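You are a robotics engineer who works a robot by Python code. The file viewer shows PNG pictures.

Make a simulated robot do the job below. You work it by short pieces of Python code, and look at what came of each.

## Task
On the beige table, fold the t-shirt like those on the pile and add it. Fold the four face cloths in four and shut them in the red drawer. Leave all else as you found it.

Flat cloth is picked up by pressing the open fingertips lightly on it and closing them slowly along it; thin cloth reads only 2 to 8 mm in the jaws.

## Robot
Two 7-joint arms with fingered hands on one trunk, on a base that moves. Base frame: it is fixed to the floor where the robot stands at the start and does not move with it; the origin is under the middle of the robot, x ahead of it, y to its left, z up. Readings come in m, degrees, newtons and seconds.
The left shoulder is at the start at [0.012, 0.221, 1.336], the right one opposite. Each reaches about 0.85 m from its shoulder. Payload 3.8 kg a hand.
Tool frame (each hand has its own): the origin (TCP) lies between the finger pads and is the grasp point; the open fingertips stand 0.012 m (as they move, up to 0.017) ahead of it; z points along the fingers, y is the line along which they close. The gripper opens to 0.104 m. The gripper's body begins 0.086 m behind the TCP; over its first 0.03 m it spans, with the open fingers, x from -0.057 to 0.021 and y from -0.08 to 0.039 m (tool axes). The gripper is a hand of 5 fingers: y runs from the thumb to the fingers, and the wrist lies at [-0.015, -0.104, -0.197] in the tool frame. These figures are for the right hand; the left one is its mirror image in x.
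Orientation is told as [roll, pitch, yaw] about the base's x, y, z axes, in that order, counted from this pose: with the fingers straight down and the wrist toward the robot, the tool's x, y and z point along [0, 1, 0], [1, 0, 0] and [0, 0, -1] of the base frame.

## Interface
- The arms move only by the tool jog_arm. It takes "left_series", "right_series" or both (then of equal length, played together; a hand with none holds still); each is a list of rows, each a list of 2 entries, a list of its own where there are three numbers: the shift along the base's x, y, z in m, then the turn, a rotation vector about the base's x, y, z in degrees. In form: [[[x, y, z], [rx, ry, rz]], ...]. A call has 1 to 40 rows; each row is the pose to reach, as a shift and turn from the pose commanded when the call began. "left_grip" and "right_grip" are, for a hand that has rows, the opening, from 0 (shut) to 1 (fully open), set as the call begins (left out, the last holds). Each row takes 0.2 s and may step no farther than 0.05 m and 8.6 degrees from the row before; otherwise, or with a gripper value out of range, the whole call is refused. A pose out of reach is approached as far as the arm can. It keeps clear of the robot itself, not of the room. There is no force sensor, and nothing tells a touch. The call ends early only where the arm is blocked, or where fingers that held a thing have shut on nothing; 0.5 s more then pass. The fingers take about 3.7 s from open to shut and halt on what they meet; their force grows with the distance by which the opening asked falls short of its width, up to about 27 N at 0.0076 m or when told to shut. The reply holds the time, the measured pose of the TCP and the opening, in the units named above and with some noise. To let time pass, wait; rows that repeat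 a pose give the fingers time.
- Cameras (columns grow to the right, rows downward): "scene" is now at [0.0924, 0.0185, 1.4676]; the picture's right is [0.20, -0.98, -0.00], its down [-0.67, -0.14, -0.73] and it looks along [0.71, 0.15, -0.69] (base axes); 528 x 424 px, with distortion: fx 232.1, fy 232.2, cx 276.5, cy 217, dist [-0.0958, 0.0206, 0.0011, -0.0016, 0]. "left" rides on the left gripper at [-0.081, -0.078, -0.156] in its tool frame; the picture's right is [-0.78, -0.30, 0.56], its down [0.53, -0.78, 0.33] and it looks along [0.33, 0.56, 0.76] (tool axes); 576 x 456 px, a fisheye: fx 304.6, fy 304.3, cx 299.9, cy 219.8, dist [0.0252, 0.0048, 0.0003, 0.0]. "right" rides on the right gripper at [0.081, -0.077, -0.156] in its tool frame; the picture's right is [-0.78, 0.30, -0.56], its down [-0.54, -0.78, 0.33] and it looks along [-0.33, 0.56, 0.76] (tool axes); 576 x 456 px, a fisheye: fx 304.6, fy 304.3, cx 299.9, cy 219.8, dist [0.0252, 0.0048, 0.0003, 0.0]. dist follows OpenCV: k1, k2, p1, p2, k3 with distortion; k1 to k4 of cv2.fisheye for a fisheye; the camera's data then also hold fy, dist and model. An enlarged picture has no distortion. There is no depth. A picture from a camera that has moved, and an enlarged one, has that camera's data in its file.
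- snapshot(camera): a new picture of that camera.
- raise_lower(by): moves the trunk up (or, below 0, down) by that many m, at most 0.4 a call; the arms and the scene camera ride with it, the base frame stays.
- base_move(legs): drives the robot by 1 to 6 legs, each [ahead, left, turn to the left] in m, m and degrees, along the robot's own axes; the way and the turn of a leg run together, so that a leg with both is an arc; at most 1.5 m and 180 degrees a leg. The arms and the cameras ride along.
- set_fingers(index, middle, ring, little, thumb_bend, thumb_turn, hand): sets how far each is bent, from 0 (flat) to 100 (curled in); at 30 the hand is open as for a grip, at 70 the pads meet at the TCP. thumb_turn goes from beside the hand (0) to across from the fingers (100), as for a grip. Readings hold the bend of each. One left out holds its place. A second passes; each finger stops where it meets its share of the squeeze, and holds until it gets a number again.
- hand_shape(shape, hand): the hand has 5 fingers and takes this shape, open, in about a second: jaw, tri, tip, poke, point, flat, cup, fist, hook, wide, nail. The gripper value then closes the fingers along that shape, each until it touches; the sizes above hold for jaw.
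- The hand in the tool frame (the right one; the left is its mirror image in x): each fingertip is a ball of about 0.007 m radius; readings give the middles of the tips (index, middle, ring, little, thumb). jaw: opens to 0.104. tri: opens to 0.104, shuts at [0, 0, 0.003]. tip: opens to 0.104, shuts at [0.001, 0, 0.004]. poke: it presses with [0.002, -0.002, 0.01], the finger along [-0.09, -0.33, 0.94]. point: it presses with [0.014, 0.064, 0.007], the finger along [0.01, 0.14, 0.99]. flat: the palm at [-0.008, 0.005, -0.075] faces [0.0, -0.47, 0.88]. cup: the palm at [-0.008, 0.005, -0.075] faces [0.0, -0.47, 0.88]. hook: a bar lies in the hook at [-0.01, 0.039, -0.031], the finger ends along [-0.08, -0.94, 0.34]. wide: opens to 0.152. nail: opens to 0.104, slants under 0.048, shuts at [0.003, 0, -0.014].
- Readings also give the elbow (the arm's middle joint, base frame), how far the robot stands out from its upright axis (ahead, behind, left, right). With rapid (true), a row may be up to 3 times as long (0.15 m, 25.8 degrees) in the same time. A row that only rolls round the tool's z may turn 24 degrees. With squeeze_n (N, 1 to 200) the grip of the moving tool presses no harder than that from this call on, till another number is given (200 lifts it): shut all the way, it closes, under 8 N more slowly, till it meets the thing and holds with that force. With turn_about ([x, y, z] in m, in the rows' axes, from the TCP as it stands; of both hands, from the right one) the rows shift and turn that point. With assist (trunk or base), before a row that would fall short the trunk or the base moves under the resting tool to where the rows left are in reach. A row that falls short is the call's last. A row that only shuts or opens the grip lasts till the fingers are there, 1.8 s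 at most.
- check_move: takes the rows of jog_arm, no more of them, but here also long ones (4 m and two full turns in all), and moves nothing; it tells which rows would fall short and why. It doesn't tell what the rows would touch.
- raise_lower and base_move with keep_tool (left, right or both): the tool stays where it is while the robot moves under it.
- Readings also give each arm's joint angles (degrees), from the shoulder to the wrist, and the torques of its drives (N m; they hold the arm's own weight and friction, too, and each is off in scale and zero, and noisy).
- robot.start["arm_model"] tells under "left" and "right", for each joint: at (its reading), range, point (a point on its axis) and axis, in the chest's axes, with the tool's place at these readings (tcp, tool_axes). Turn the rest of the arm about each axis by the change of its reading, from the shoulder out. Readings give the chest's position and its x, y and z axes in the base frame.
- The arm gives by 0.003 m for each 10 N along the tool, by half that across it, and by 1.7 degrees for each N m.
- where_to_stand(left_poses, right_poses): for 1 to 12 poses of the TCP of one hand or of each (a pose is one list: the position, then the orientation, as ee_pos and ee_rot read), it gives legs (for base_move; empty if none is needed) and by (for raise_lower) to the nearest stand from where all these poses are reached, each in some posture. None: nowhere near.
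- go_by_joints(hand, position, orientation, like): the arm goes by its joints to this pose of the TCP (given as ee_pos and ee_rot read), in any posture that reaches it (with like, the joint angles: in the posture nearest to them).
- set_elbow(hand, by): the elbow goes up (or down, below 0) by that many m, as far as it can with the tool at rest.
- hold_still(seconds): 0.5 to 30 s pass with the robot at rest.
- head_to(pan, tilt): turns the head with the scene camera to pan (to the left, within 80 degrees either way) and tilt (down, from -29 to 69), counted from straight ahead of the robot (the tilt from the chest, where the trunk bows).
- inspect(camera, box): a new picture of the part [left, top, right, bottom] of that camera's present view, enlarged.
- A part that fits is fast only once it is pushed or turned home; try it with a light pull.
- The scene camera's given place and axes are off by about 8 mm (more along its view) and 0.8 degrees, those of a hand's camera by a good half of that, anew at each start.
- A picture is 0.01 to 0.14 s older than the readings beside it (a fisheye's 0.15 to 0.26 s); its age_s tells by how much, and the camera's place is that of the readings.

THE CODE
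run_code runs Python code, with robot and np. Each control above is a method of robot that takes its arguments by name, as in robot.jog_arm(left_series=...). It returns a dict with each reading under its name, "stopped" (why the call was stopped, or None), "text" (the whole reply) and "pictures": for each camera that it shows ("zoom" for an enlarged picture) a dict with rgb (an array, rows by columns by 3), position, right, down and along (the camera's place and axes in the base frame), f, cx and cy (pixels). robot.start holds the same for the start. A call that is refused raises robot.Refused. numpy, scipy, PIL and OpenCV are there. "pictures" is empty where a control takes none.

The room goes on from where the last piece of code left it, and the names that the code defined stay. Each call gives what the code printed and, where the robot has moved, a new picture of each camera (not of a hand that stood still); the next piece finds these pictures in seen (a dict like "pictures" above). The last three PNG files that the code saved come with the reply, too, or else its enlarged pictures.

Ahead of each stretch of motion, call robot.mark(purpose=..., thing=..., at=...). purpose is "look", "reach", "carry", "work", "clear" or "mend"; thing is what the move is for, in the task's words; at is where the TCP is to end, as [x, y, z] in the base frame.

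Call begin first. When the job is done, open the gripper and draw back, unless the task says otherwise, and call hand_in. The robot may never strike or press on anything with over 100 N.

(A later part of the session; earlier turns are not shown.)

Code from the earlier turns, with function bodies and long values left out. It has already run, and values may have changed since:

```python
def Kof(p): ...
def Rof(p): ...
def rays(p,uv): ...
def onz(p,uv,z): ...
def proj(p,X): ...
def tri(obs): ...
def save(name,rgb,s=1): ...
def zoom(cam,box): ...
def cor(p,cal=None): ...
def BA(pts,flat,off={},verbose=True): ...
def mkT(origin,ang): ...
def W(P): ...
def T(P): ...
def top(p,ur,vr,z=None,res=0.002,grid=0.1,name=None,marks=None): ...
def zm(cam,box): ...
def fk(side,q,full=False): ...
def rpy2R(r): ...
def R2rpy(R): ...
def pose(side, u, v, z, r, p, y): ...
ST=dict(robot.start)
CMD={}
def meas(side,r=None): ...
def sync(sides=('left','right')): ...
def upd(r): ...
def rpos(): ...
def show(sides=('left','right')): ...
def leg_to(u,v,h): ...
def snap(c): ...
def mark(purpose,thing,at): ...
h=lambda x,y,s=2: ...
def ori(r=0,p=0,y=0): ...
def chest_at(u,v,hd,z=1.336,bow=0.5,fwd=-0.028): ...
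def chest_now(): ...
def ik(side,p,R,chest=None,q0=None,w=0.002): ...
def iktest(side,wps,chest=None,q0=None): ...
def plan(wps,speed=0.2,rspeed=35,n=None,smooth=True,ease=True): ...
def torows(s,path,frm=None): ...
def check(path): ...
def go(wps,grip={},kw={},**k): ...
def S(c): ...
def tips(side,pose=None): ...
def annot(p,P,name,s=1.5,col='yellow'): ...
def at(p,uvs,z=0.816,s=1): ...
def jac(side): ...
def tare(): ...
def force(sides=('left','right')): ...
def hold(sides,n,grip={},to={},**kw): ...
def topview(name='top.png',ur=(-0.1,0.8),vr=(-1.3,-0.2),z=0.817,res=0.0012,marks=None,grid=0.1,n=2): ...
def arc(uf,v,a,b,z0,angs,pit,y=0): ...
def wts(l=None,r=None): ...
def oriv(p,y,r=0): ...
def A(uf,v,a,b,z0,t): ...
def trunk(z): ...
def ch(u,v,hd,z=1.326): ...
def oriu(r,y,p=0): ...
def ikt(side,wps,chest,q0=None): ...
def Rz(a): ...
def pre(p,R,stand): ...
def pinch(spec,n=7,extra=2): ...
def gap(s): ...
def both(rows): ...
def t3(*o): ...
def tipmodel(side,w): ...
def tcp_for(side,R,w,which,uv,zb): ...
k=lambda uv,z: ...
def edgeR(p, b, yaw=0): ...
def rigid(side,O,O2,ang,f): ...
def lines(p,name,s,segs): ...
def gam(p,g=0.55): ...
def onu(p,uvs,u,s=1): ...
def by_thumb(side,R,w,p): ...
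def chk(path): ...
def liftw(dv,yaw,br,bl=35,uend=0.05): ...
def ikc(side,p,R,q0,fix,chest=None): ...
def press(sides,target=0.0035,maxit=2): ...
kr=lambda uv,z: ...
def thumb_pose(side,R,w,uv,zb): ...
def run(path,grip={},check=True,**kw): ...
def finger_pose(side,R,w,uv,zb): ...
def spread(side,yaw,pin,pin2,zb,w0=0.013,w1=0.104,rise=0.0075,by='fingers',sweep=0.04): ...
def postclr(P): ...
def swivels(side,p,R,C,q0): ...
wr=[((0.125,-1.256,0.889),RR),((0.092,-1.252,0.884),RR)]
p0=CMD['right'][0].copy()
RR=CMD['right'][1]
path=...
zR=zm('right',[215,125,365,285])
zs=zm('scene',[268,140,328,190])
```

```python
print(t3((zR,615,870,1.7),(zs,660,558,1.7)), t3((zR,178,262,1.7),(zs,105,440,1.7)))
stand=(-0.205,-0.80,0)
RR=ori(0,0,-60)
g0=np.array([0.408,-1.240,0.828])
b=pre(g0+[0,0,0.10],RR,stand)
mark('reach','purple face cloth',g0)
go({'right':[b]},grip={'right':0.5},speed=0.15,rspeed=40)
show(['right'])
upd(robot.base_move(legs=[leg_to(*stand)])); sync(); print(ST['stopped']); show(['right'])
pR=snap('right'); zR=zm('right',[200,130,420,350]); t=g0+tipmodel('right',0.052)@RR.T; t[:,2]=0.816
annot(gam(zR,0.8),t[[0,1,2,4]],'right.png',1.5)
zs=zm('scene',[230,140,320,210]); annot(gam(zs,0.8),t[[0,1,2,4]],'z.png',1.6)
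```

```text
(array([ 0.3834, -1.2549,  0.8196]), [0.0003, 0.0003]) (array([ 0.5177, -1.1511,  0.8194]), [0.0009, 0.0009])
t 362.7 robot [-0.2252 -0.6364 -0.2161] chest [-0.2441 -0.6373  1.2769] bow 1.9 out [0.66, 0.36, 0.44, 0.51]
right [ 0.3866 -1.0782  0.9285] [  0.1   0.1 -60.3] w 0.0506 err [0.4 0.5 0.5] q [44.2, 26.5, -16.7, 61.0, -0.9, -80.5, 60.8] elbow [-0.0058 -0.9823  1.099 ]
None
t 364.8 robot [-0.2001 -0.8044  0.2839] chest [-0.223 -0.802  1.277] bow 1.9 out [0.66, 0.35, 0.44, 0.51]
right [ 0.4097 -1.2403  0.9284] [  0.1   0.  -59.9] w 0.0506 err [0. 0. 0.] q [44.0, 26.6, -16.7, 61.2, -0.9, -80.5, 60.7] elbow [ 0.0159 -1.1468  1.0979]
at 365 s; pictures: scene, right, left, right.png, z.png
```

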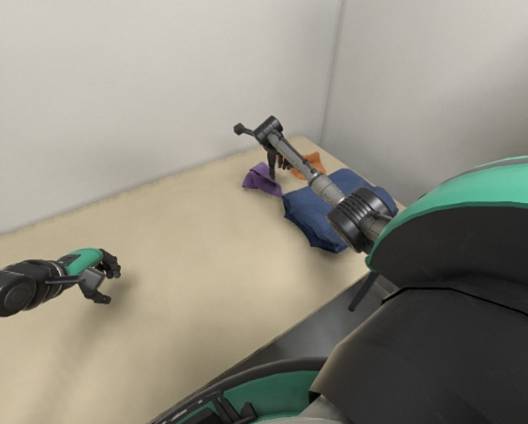

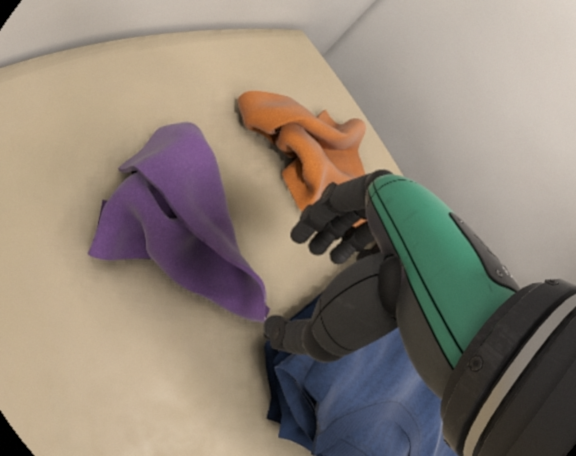

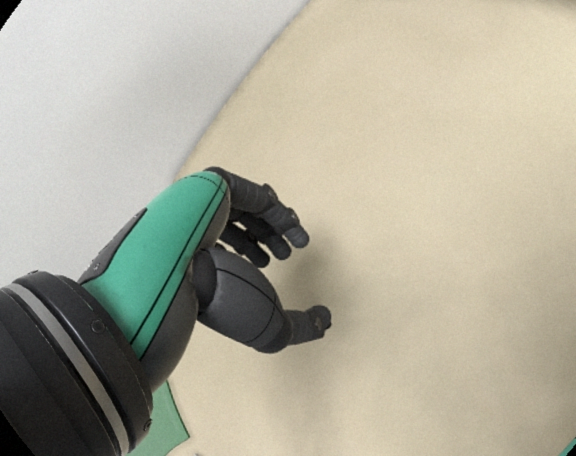

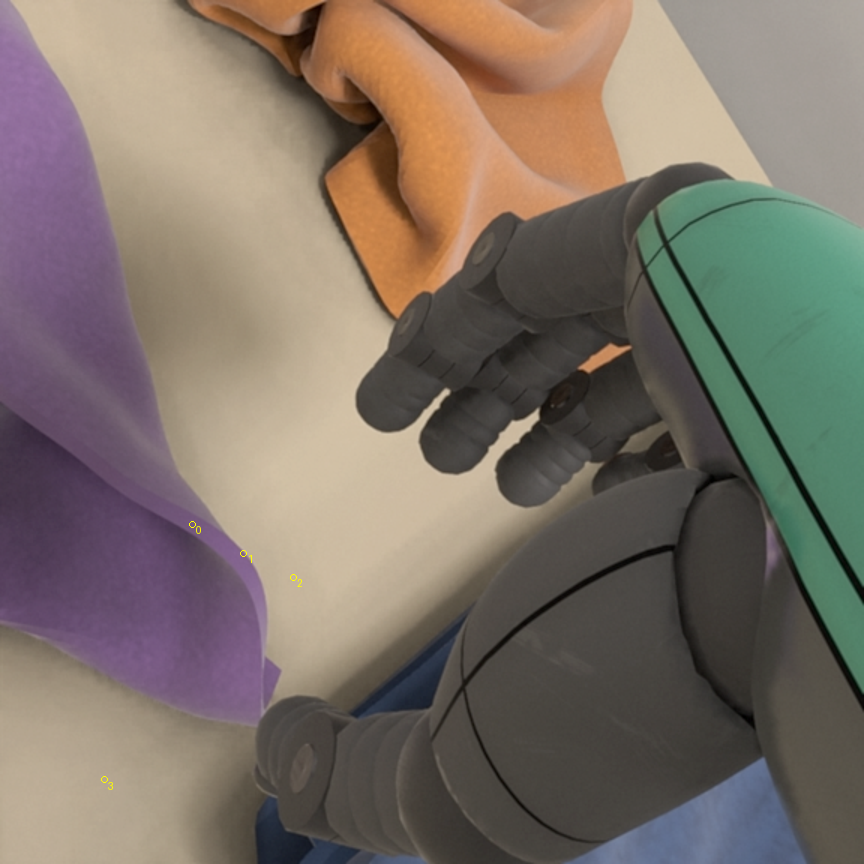

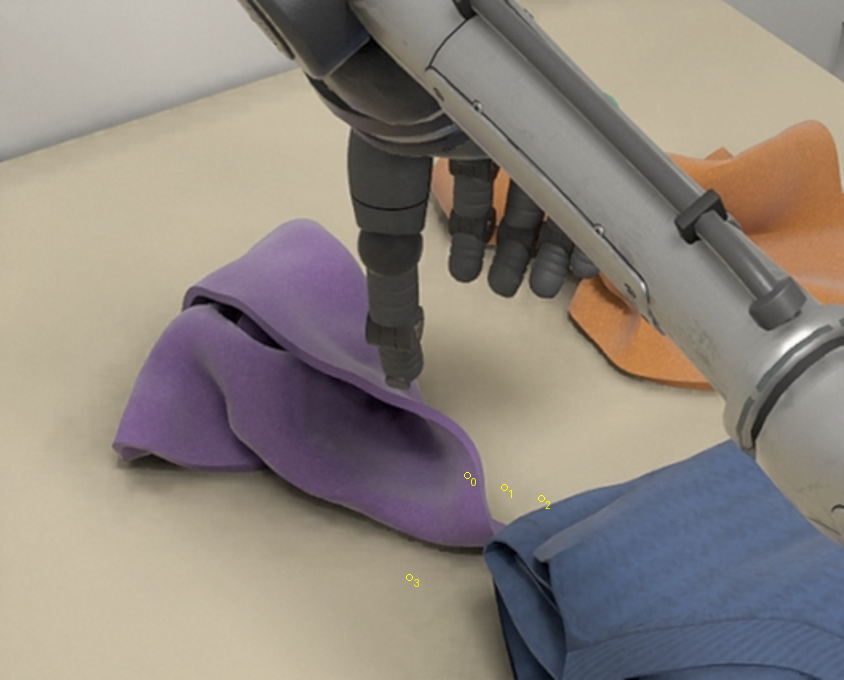

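```python
g0=np.array([0.407,-1.250,0.8275])
mark('reach','purple face cloth',g0)
go({'right':[(g0+[0,0,0.035],RR),(g0,RR)]},grip={'right':0.58},speed=0.1)
show(['right'])
pinch({'right':(-0.002,0.828)},n=10,extra=2)
show(['right']); print(gap('right'))
zs=zm('scene',[230,140,320,210]); save('z.png',gam(zs,0.8)['rgb'],1.5)
```

```text
t 366.7 robot [-0.2002 -0.8043  0.2839] chest [-0.2238 -0.802   1.2769] bow 1.8 out [0.66, 0.35, 0.44, 0.52]
right [ 0.4074 -1.2502  0.83  ] [  0.2  -0.2 -59.9] w 0.0587 err [ 0.4 -0.2  2.5] q [44.0, 22.6, -18.2, 43.2, -4.6, -63.8, 65.3] elbow [ 0.0214 -1.1264  1.0921]
t 372.2 robot [-0.2002 -0.8043  0.2839] chest [-0.2237 -0.8021  1.2769] bow 1.8 out [0.65, 0.35, 0.44, 0.5]
right [ 0.4075 -1.2491  0.8313] [  0.3  -0.2 -59.9] w 0.0 err [ 1.5 -0.8  3.3] q [43.8, 22.6, -18.1, 43.9, -4.5, -64.2, 65.3] elbow [ 0.0211 -1.1272  1.0921]
[10.9 10.5  9.4]
at 372 s; pictures: scene, right, z.png
```

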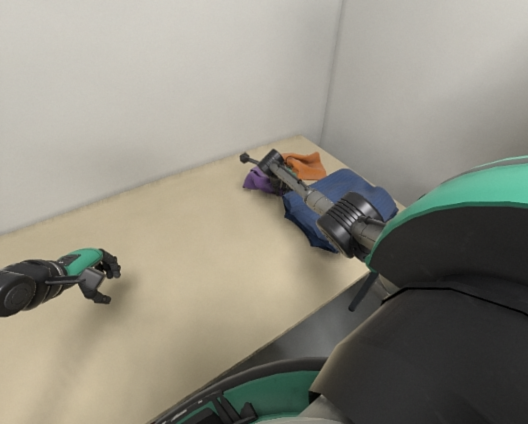

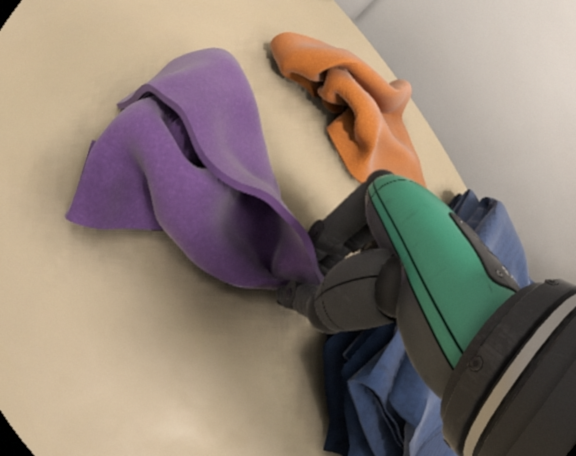

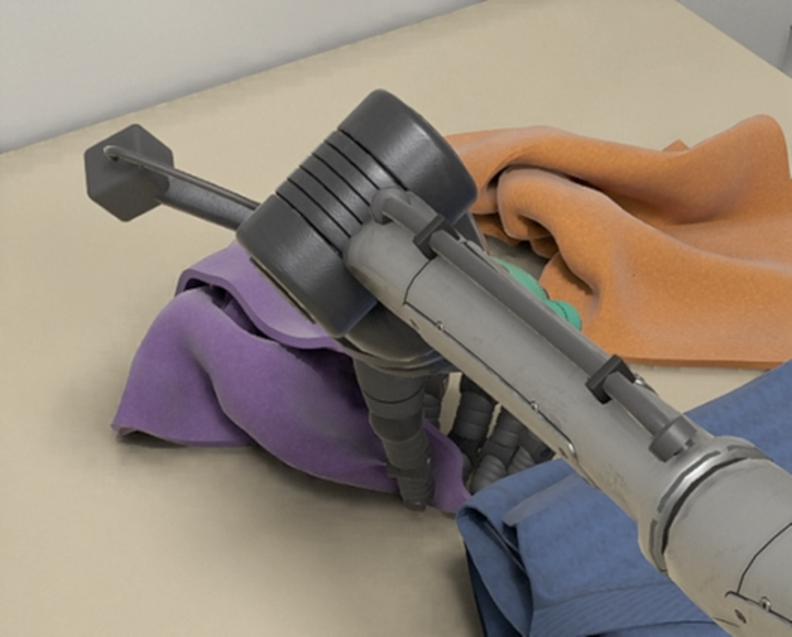

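```python
mark('carry','purple face cloth',(0.30,-0.80,1.2))
go({'right':[((0.412,-1.235,0.88),RR),((0.415,-1.15,0.98),ori(0,-8,-48))]},speed=0.18)
upd(robot.base_move(legs=[leg_to(-0.24,-0.68,0)])); sync(); print(ST['stopped'])
wr=[((0.35,-0.93,1.12),ori(0,-22,-28)),((0.30,-0.82,1.21),ori(0,-35,-5))]
go({'right':wr},speed=0.18)
upd(robot.head_to(pan=-3,tilt=42))
show(); print(gap('right'))
```

```text
None
t 379.6 robot [-0.2384 -0.6798 -0.3161] chest [-0.2623 -0.6785  1.2766] bow 1.9 out [0.56, 0.37, 0.44, 0.41]
left [ 0.1951 -0.5709  0.9603] [  0.    0.2 -25.2] w 0.0405 err [-0.5  2.6  0.3] q [18.1, 32.4, -28.8, 122.0, 28.9, -80.1, 17.3] elbow [-0.1253 -0.3131  1.0392]
right [ 0.2992 -0.8172  1.2115] [  0.  -35.2  -5.1] w 0.0 err [-0.8  2.8  1.5] q [42.7, 27.1, -30.7, 126.0, 0.3, -88.7, 41.3] elbow [-0.0291 -1.0196  1.0898]
[10.6 10.2  9.1]
at 380 s; pictures: scene, right, left
```

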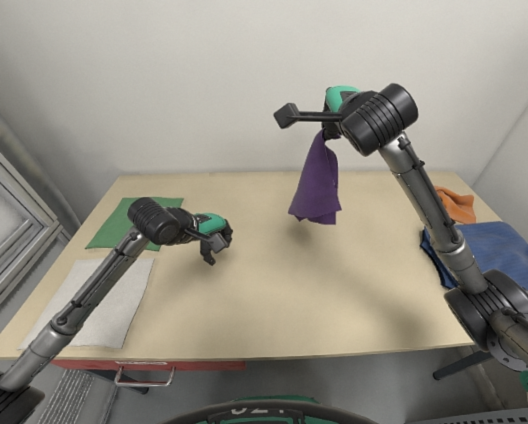

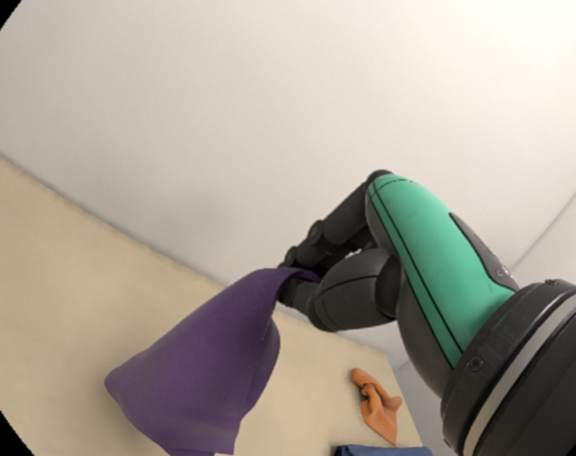

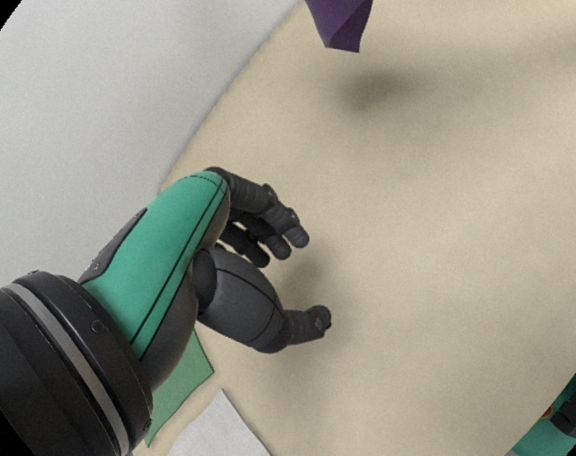

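```python
zs=zm('scene',[265,115,375,235]); save('z.png',gam(zs,0.55)['rgb'],1.9)
zR=zm('right',[90,240,330,456]); save('right.png',gam(zR,0.55)['rgb'],1.5)
zL=zm('left',[270,0,410,110]); save('left.png',gam(zL,0.55)['rgb'],1.2)
```

```text
at 384 s; pictures: z.png, right.png, left.png
```

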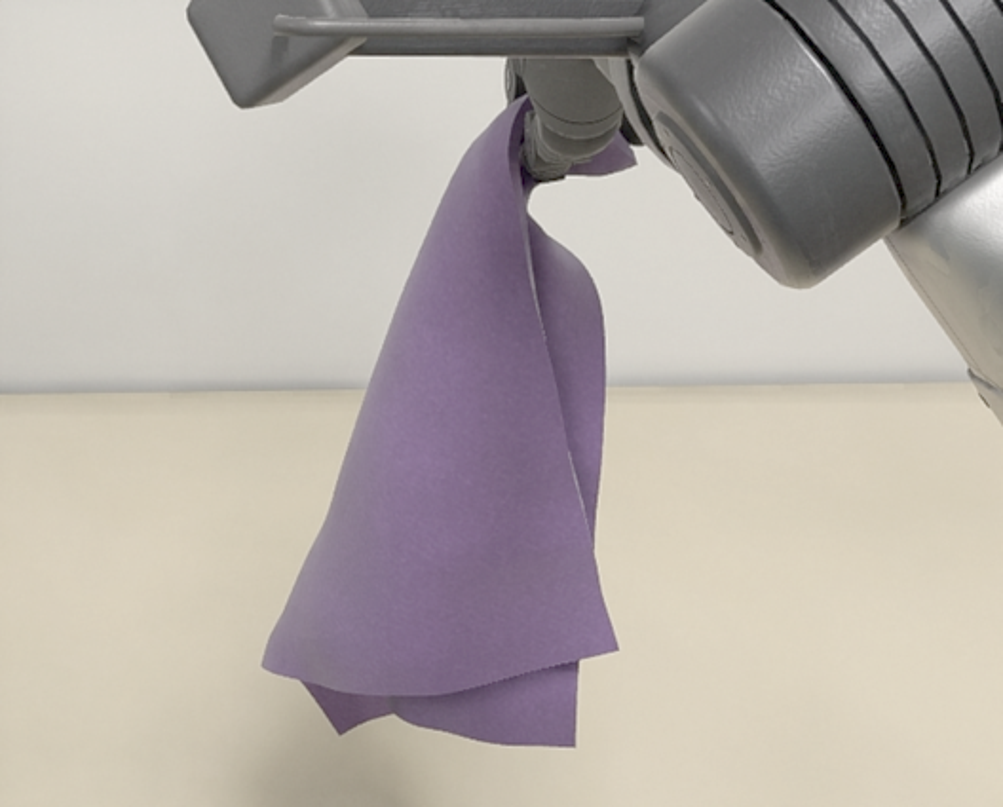

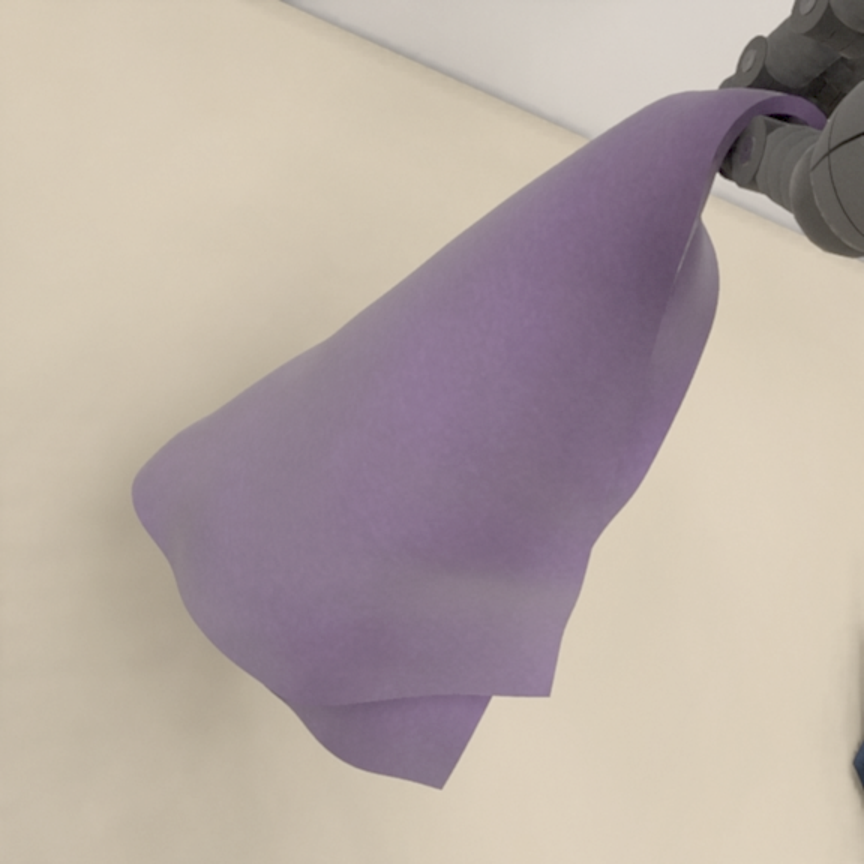

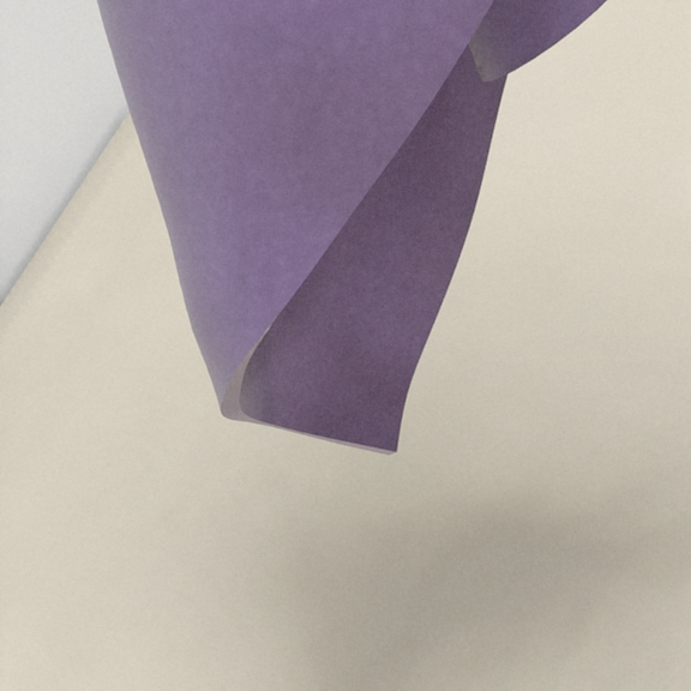

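```python
print('front',t3((zs,618,650,1.9),(zR,550,696,1.5)))
print('second',t3((zs,575,746,1.9),(zR,441,788,1.5)), t3((zs,575,746,1.9),(zL,396,453,1.2)),t3((zR,441,788,1.5),(zL,396,453,1.2)))
print('left fold',t3((zs,263,664,1.9),(zR,133,490,1.5)))
print('low',t3((zs,341,735,1.9),(zL,225,414,1.2)))
zs2=zm('scene',[265,115,375,235]); save('z.png',gam(zs2,0.55)['rgb'],1.9)
```

```text
front (array([ 0.2444, -0.857 ,  1.0381]), [0.0008, 0.0008])
second (array([ 0.2374, -0.8474,  0.9953]), [0.0005, 0.0005]) (array([ 0.6532, -1.0005,  0.5839]), [0.0274, 0.0274]) (array([ 0.2612, -0.7942,  0.965 ]), [0.065, 0.065])
left fold (array([ 0.3082, -0.7363,  0.9734]), [0.0011, 0.0011])
low (array([ 0.3424, -0.7614,  0.921 ]), [0.0232, 0.0232])
at 387 s; pictures: z.png
```

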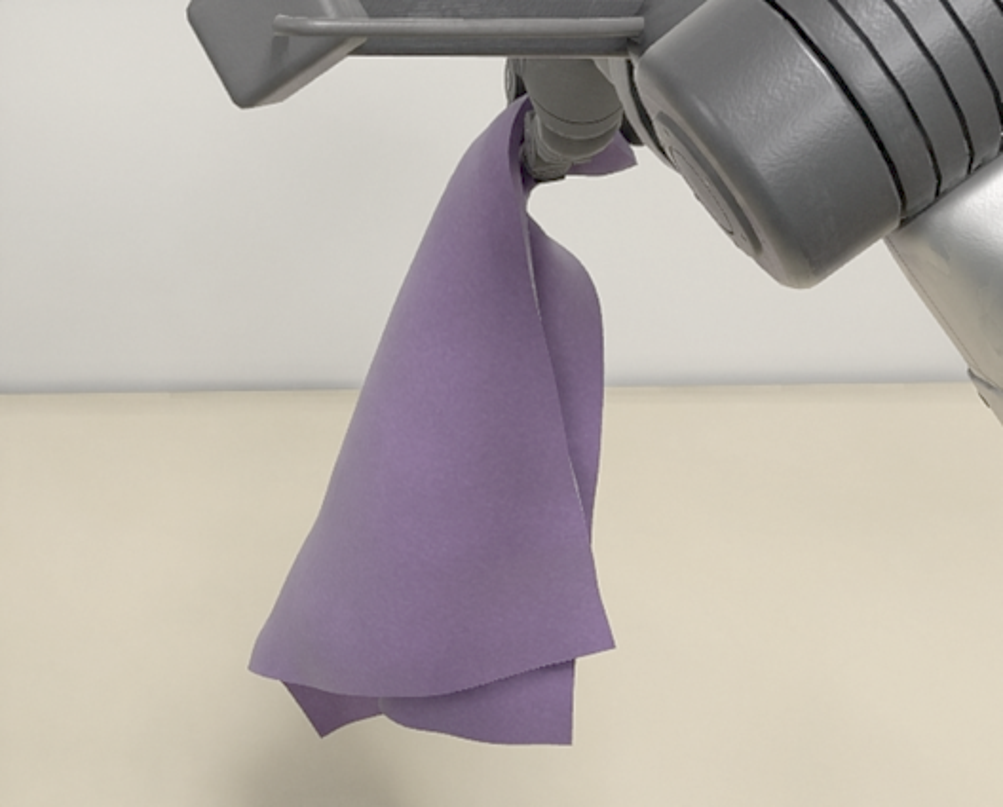

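```python
def curve3(pa,A,sa,pb,B,sb):
    B=np.array(B,float); S=np.concatenate([np.linspace(B[i],B[i+1],15) for i in range(len(B)-1)])
    for a in A:
        res=[t3((pa,a[0],a[1],sa),(pb,b[0],b[1],sb)) for b in S]; i=int(np.argmin([r[1][0] for r in res]))
        print(' ',a,np.round(res[i][0],3),res[i][1][0],np.round(S[i]))
print('front edge'); curve3(zs,[(520,200),(540,320),(570,460),(595,560),(618,650)],1.9,zR,[(718,170),(690,250),(655,345),(630,450),(595,545),(565,625),(550,696)],1.5)
print('back edge'); curve3(zs,[(560,245),(600,300),(603,420),(596,540),(579,662),(575,746)],1.9,zR,[(705,220),(720,280),(690,370),(635,485),(600,535),(490,697),(441,788)],1.5)
print('front lower edge'); curve3(zs,[(560,665),(500,684),(420,696),(340,690),(263,664)],1.9,zR,[(550,696),(490,696),(400,700),(320,710),(270,688),(200,620),(133,490)],1.5)
print('back lower edge'); curve3(zs,[(500,742),(440,730),(395,713)],1.9,zR,[(441,788),(390,778),(330,750),(285,700)],1.5)
```

```text
front edge
  (520, 200) [ 0.273 -0.801  1.196] 0.0001 [704. 210.]
  (540, 320) [ 0.262 -0.811  1.162] 0.0001 [653. 352.]
  (570, 460) [ 0.248 -0.825  1.119] 0.0001 [602. 525.]
  (595, 560) [ 0.25  -0.842  1.076] 0.0001 [571. 608.]
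  (618, 650) [ 0.244 -0.857  1.038] 0.0008 [550. 696.]
back edge
  (560, 245) [ 0.27  -0.815  1.183] 0.0 [719. 276.]
  (600, 300) [ 0.294 -0.839  1.15 ] 0.0003 [714. 299.]
  (603, 420) [ 0.273 -0.842  1.117] 0.0003 [659. 436.]
  (596, 540) [ 0.262 -0.845  1.074] 0.0002 [584. 558.]
  (579, 662) [ 0.246 -0.844  1.03 ] 0.0004 [490. 697.]
  (575, 746) [ 0.237 -0.847  0.995] 0.0005 [441. 788.]
front lower edge
  (560, 665) [ 0.246 -0.837  1.029] 0.0003 [471. 697.]
  (500, 684) [ 0.247 -0.817  1.019] 0.0001 [383. 702.]
  (420, 696) [ 0.251 -0.789  1.01 ] 0.0002 [270. 688.]
  (340, 690) [ 0.279 -0.763  0.987] 0.0003 [186. 592.]
  (263, 664) [ 0.308 -0.736  0.973] 0.0011 [133. 490.]
back lower edge
  (500, 742) [ 0.244 -0.82   0.991] 0.0001 [347. 758.]
  (440, 730) [ 0.257 -0.8    0.984] 0.0001 [285. 700.]
  (395, 713) [ 0.25  -0.787  1.005] 0.0077 [285. 700.]
at 387 s; pictures: none, as the robot has not moved
```

```python
RR=oriu(-48,-5,-48)
p1=np.array([0.32,-0.86,1.21])
ikt('right',[(p1,RR)],chest_now())
mark('work','purple face cloth',p1)
go({'right':[(p1,RR)]},rspeed=40)
show(['right']); print(gap('right'))
zs=zm('scene',[265,105,395,245]); save('z.png',gam(zs,0.55)['rgb'],1.7)
```

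```text
r [ 0.32 -0.86  1.21] err 0mm 0deg [ 45  43 -47 125 -17 -73  18] elb [-0.05 -1.08  1.12] wr [ 0.1  -0.82  1.24]
t 389.1 robot [-0.2384 -0.6798 -0.3161] chest [-0.2623 -0.6784  1.2767] bow 1.9 out [0.58, 0.37, 0.44, 0.48]
right [ 0.3197 -0.8568  1.2119] [-61.8 -32.5  38. ] w 0.0 err [-0.3  3.2  1.9] q [46.9, 43.0, -48.2, 125.5, -16.1, -73.9, 18.0] elbow [-0.0478 -1.0831  1.1279]
[9.4 9.1 7.9]
at 389 s; pictures: scene, right, z.png
```

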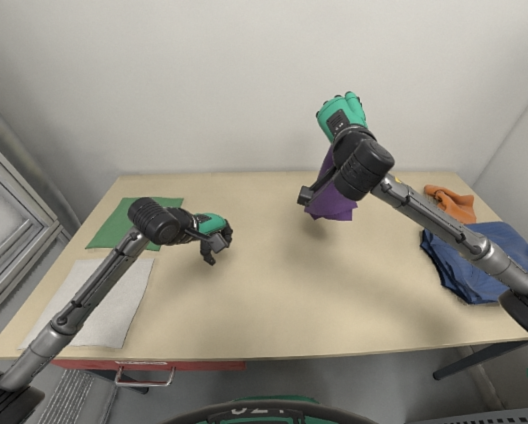

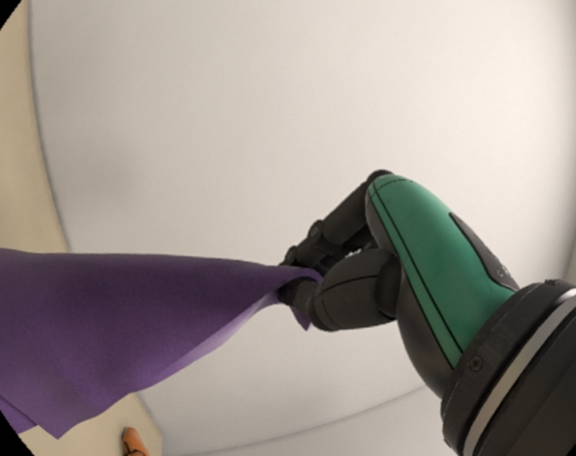

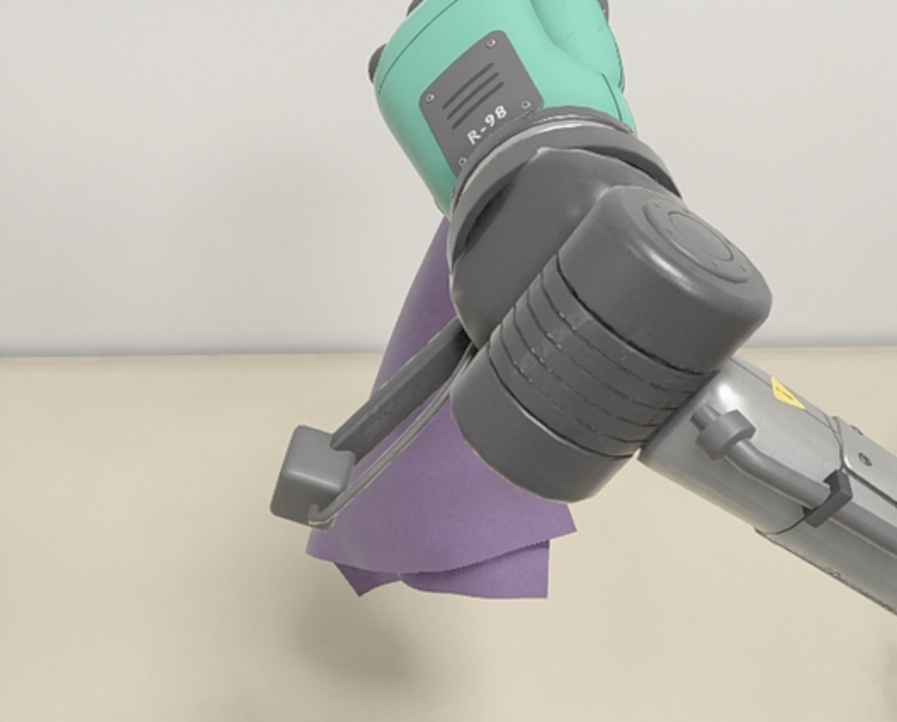

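```python
wr=[((0.24,-0.76,1.205),oriu(-20,-10,-42)),((0.20,-0.72,1.175),ori(0,-38,-12)),((0.23,-0.78,1.11),ori(0,-34,-12)),((0.28,-0.89,0.995),ori(0,-25,-5)),((0.33,-0.99,0.90),ori(0,-12,18)),((0.355,-1.045,0.86),ori(0,-5,36))]
wl=[((0.19,-0.53,0.96),ori(0,0,-22))]+[((0.18,-0.51,0.96),ori(0,0,-20))]*2+[((0.18,-0.55,0.96),ori(0,0,-20)),((0.18,-0.66,0.96),ori(0,0,-18)),((0.18,-0.76,0.96),ori(0,0,-15))]
path=plan({'right':wr,'left':wl},speed=0.17,rspeed=40); print(len(path['left']))
mark('work','purple face cloth',wr[-1][0])
run(path,grip={'left':0.35})
show(); print(gap('right'))
zs=zm('scene',[265,200,425,320]); save('z.png',gam(zs,0.7)['rgb'],1.7)
```

```text
23
t 394.2 robot [-0.2384 -0.6798 -0.3161] chest [-0.2624 -0.6788  1.2767] bow 1.9 out [0.65, 0.37, 0.34, 0.5]
left [ 0.1794 -0.7577  0.9602] [  0.1  -0.1 -15.1] w 0.0354 err [-0.6  2.3  0.2] q [33.2, 7.7, -55.5, 107.3, 5.3, -90.9, 44.2] elbow [-0.0554 -0.443   1.0339]
right [ 0.3545 -1.042   0.8617] [ 0.  -5.3 35.8] w 0.0 err [-0.5  3.   1.7] q [45.2, 43.9, -42.9, 52.4, 92.0, -48.5, -53.7] elbow [-0.0542 -1.0881  1.127 ]
[9.3 8.6 7.4]
at 394 s; pictures: scene, right, left, z.png
```

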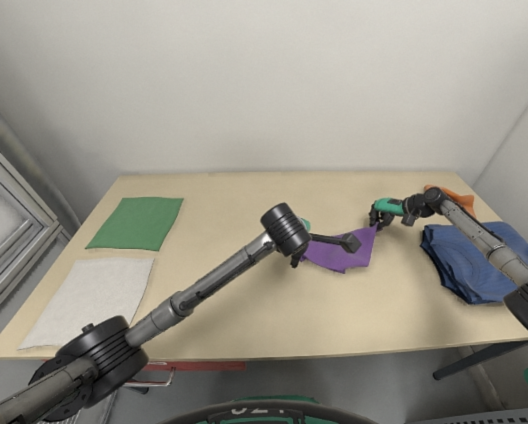

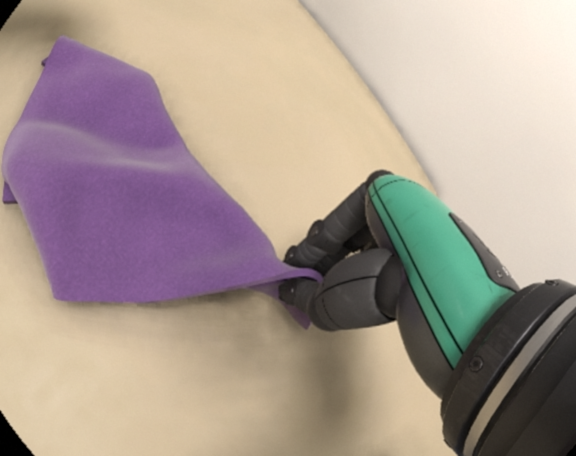

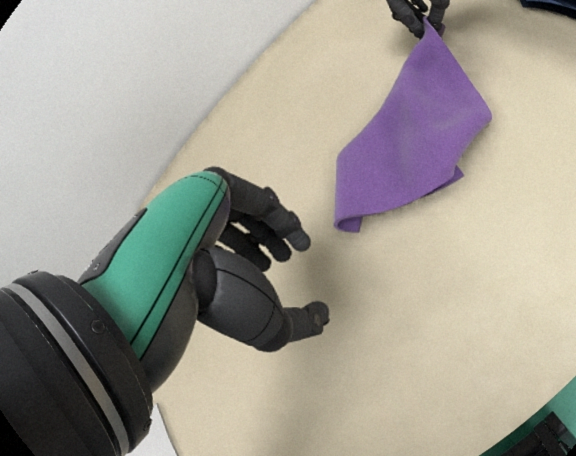

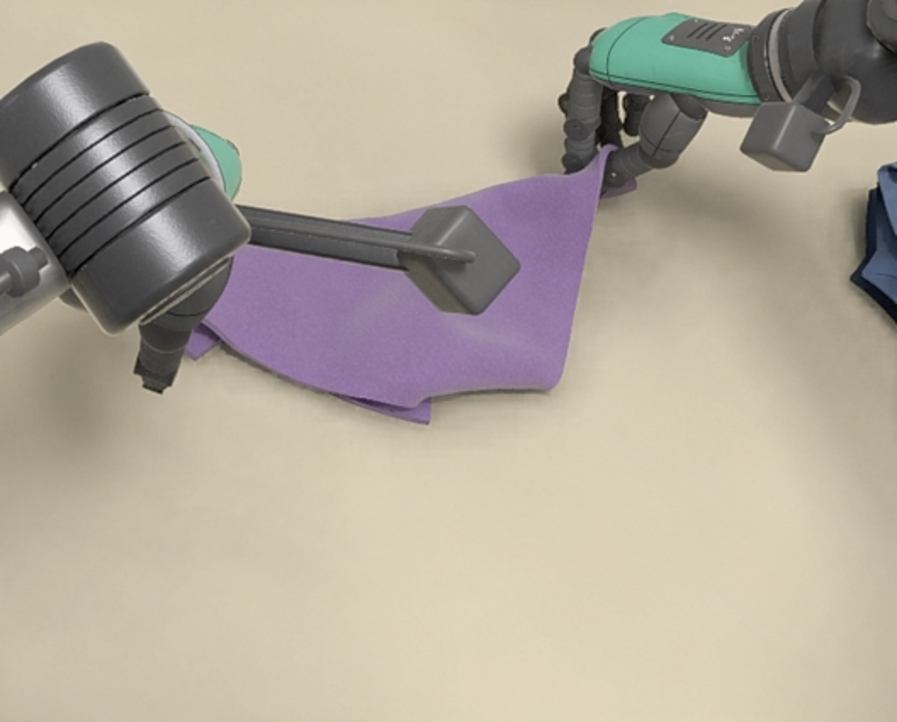

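```python
zL=zm('left',[310,10,530,250]); save('left.png',gam(zL,0.7)['rgb'],1.7)
zR=zm('right',[0,20,330,340]); save('right.png',gam(zR,0.7)['rgb'],1.5)
top([zL],(0.12,0.45),(-1.1,-0.7),0.822,res=0.0005,name='top.png',grid=0.05);
```

```text
at 394 s; pictures: left.png, right.png, top.png
```

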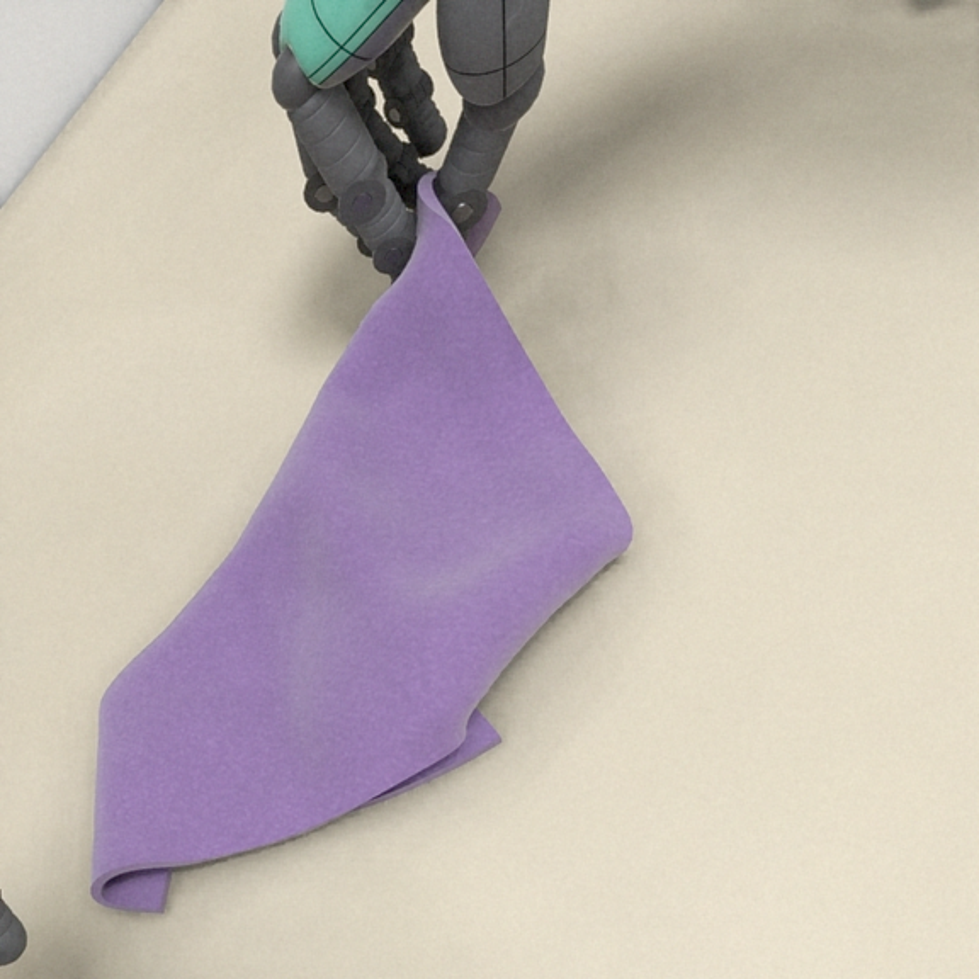

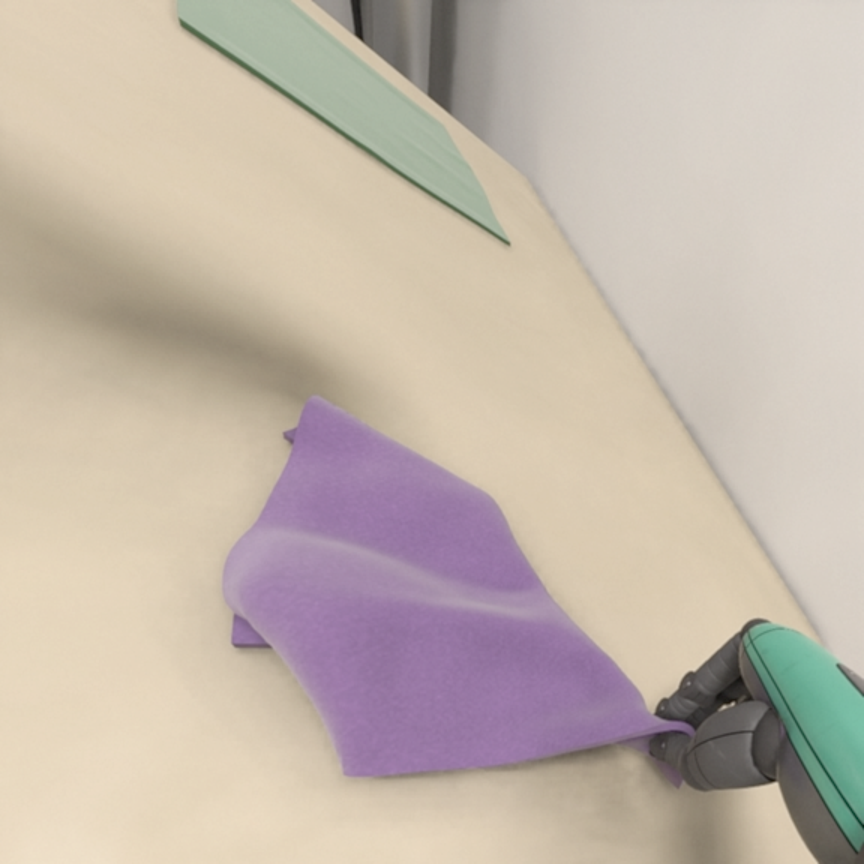

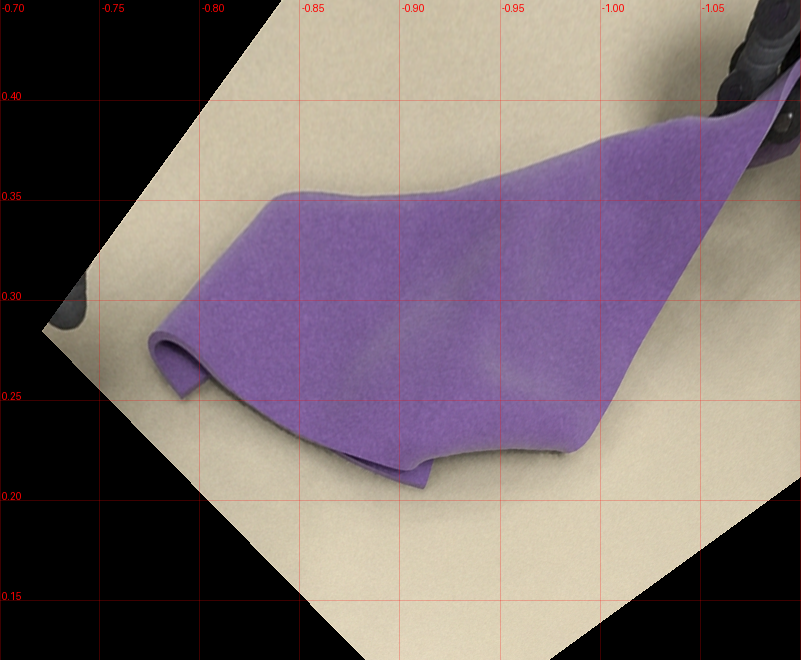

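```python
RL=ori(0,0,-22)
g0=tcp_for('left',RL,0.032,[4],(0.235,-0.940),0.827); print(g0)
path=plan({'left':[((0.23,-0.89,0.91),RL),(g0+[0,0,0.03],RL),(g0,RL)]},speed=0.13)
mark('reach','purple face cloth',g0)
run(path,grip={'left':0.31})
press(['left'],target=0.003,maxit=3)
show(); print(tips('left'))
save('left.png',gam(zm('left',[220,150,460,390]),0.7)['rgb'],1.3)
```

```text
[ 0.2573 -0.949   0.838 ]
['left hand would fall short: row 9, 10, 11 (row 9: joint 2 at its end (1 is at the shoulder); short by 0.019 m and 0.0 degrees; the last pose is in rea']
Traceback (most recent call last):
  File "code160", line 5, in <module>
    run(path,grip={'left':0.31})
    ~~~^^^^^^^^^^^^^^^^^^^^^^^^^
  File "code115", line 5, in run
    if not any('every row' in l for l in c): print(c); raise RuntimeError('not in reach, nothing moved')
                                                       ^^^^^^^^^^^^^^^^^^^^^^^^^^^^^^^^^^^^^^^^^^^^^^^^^
RuntimeError: not in reach, nothing moved
at 394 s; pictures: scene
```

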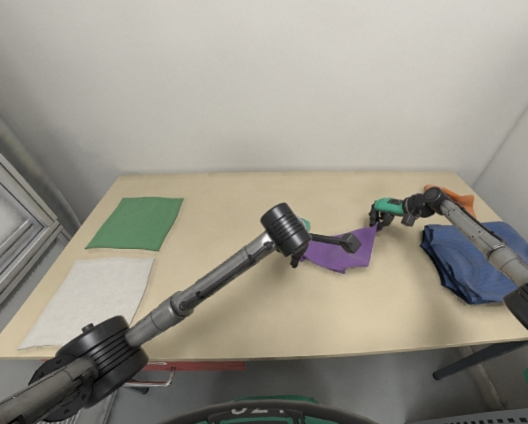

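```python
mark('reach','purple face cloth',g0)
upd(robot.base_move(legs=[leg_to(-0.24,-0.77,-3)],keep_tool='right')); sync(); print(ST['stopped']); show()
path=plan({'left':[((0.235,-0.92,0.90),RL),(g0+[0,0,0.025],RL),(g0,RL)]},speed=0.13)
run(path,grip={'left':0.31})
press(['left'],target=0.003,maxit=3)
show(); print(tips('left'))
save('left.png',gam(zm('left',[220,150,460,390]),0.7)['rgb'],1.3)
```

```text
None
t 397.1 robot [-0.2444 -0.7704 -3.1161] chest [-0.2634 -0.7694  1.2764] bow 1.9 out [0.66, 0.36, 0.35, 0.46]
left [ 0.1739 -0.8687  0.9601] [  0.   -0.1 -17.9] w 0.0354 err [0. 0. 0.] q [33.1, 7.7, -55.5, 107.5, 5.3, -90.9, 44.2] elbow [-0.0459 -0.5432  1.0341]
right [ 0.3546 -1.0442  0.8613] [ 0.  -5.1 35.9] w 0.0 err [0. 0. 0.] q [47.4, 38.1, -50.5, 61.1, 80.9, -44.0, -37.0] elbow [-0.0561 -1.1633  1.1179]
give {'left': np.float64(1.2)}
give {'left': np.float64(2.4)}
t 399.7 robot [-0.2444 -0.7703 -3.1161] chest [-0.2637 -0.7685  1.2766] bow 1.9 out [0.66, 0.36, 0.35, 0.46]
left [ 0.2577 -0.949   0.8386] [ -0.   -0.4 -21.8] w 0.0315 err [0.5 0.  2.4] q [50.4, -4.7, -74.3, 60.4, 16.3, -58.2, 52.4] elbow [ 0.006  -0.6132  1.0901]
right [ 0.3543 -1.0433  0.8613] [ 0.  -5.1 35.9] w 0.0 err [-0.3  0.9  0. ] q [47.4, 38.0, -50.5, 61.0, 80.9, -44.0, -37.0] elbow [-0.0557 -1.1624  1.118 ]
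[[ 0.2763 -0.9631  0.8345]
 [ 0.2828 -0.9475  0.8344]
 [ 0.2897 -0.9331  0.8388]
 [ 0.2975 -0.9188  0.851 ]
 [ 0.2359 -0.9398  0.8355]]
at 400 s; pictures: scene, left, left.png
```

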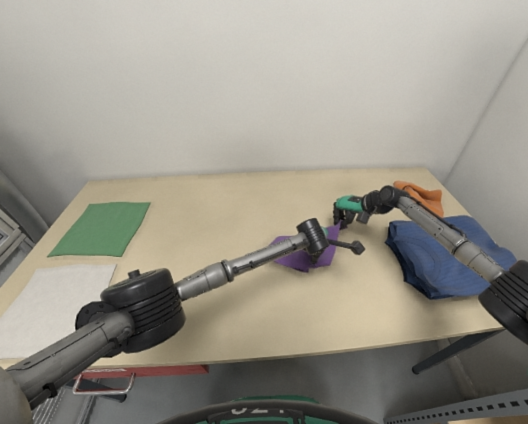

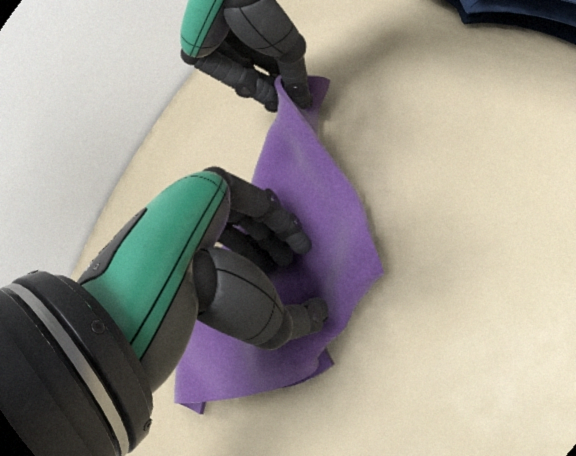

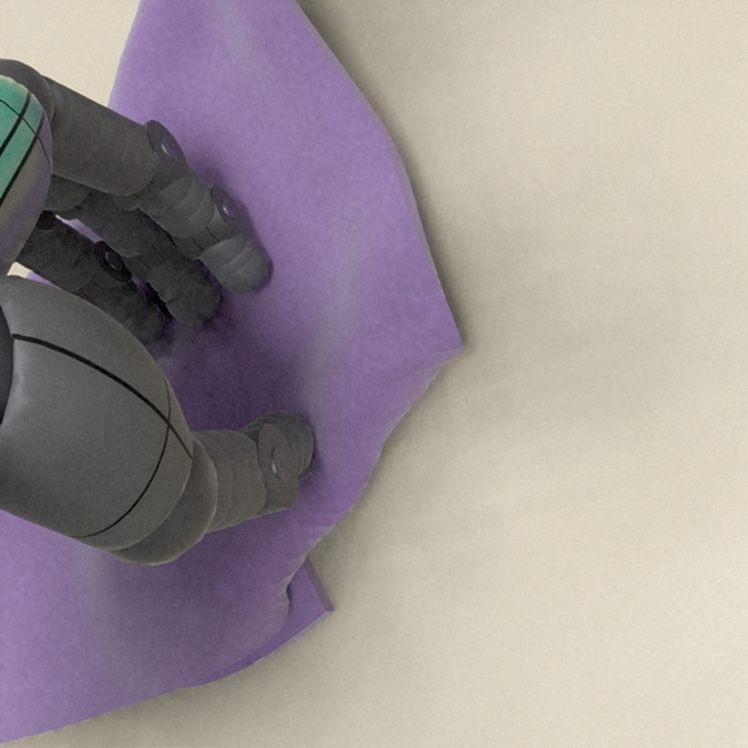

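```python
mark('work','purple face cloth',CMD['left'][0])
pinch({'left':(0.0,CMD['left'][0][2]-0.001)},n=6,extra=2)
print(gap('left'))
go({'left':[((0.252,-0.93,0.90),RL)],'right':[((0.345,-1.045,0.90),ori(0,-5,28))]},speed=0.1)
show(); print(gap('left'),gap('right'))
save('z.png',gam(zm('scene',[250,180,390,290]),0.7)['rgb'],1.6)
```

```text
[14.  13.4  8.4]
t 403.2 robot [-0.2444 -0.7703 -3.1161] chest [-0.2632 -0.769   1.2764] bow 1.9 out [0.65, 0.36, 0.35, 0.48]
left [ 0.2522 -0.9293  0.9002] [  0.   -0.2 -21.7] w 0.0 err [0.2 0.7 0.2] q [56.5, 3.2, -76.5, 75.6, 23.5, -67.2, 55.0] elbow [ 0.0297 -0.5748  1.1111]
right [ 0.345  -1.044   0.9004] [ 0.1 -4.9 28.2] w 0.0 err [-0.   1.   0.4] q [47.0, 44.7, -51.4, 74.5, 70.2, -44.3, -15.2] elbow [-0.0726 -1.1888  1.1299]
[14.7 13.9  9.1] [9.3 8.6 7.4]
at 403 s; pictures: scene, right, left, z.png
```

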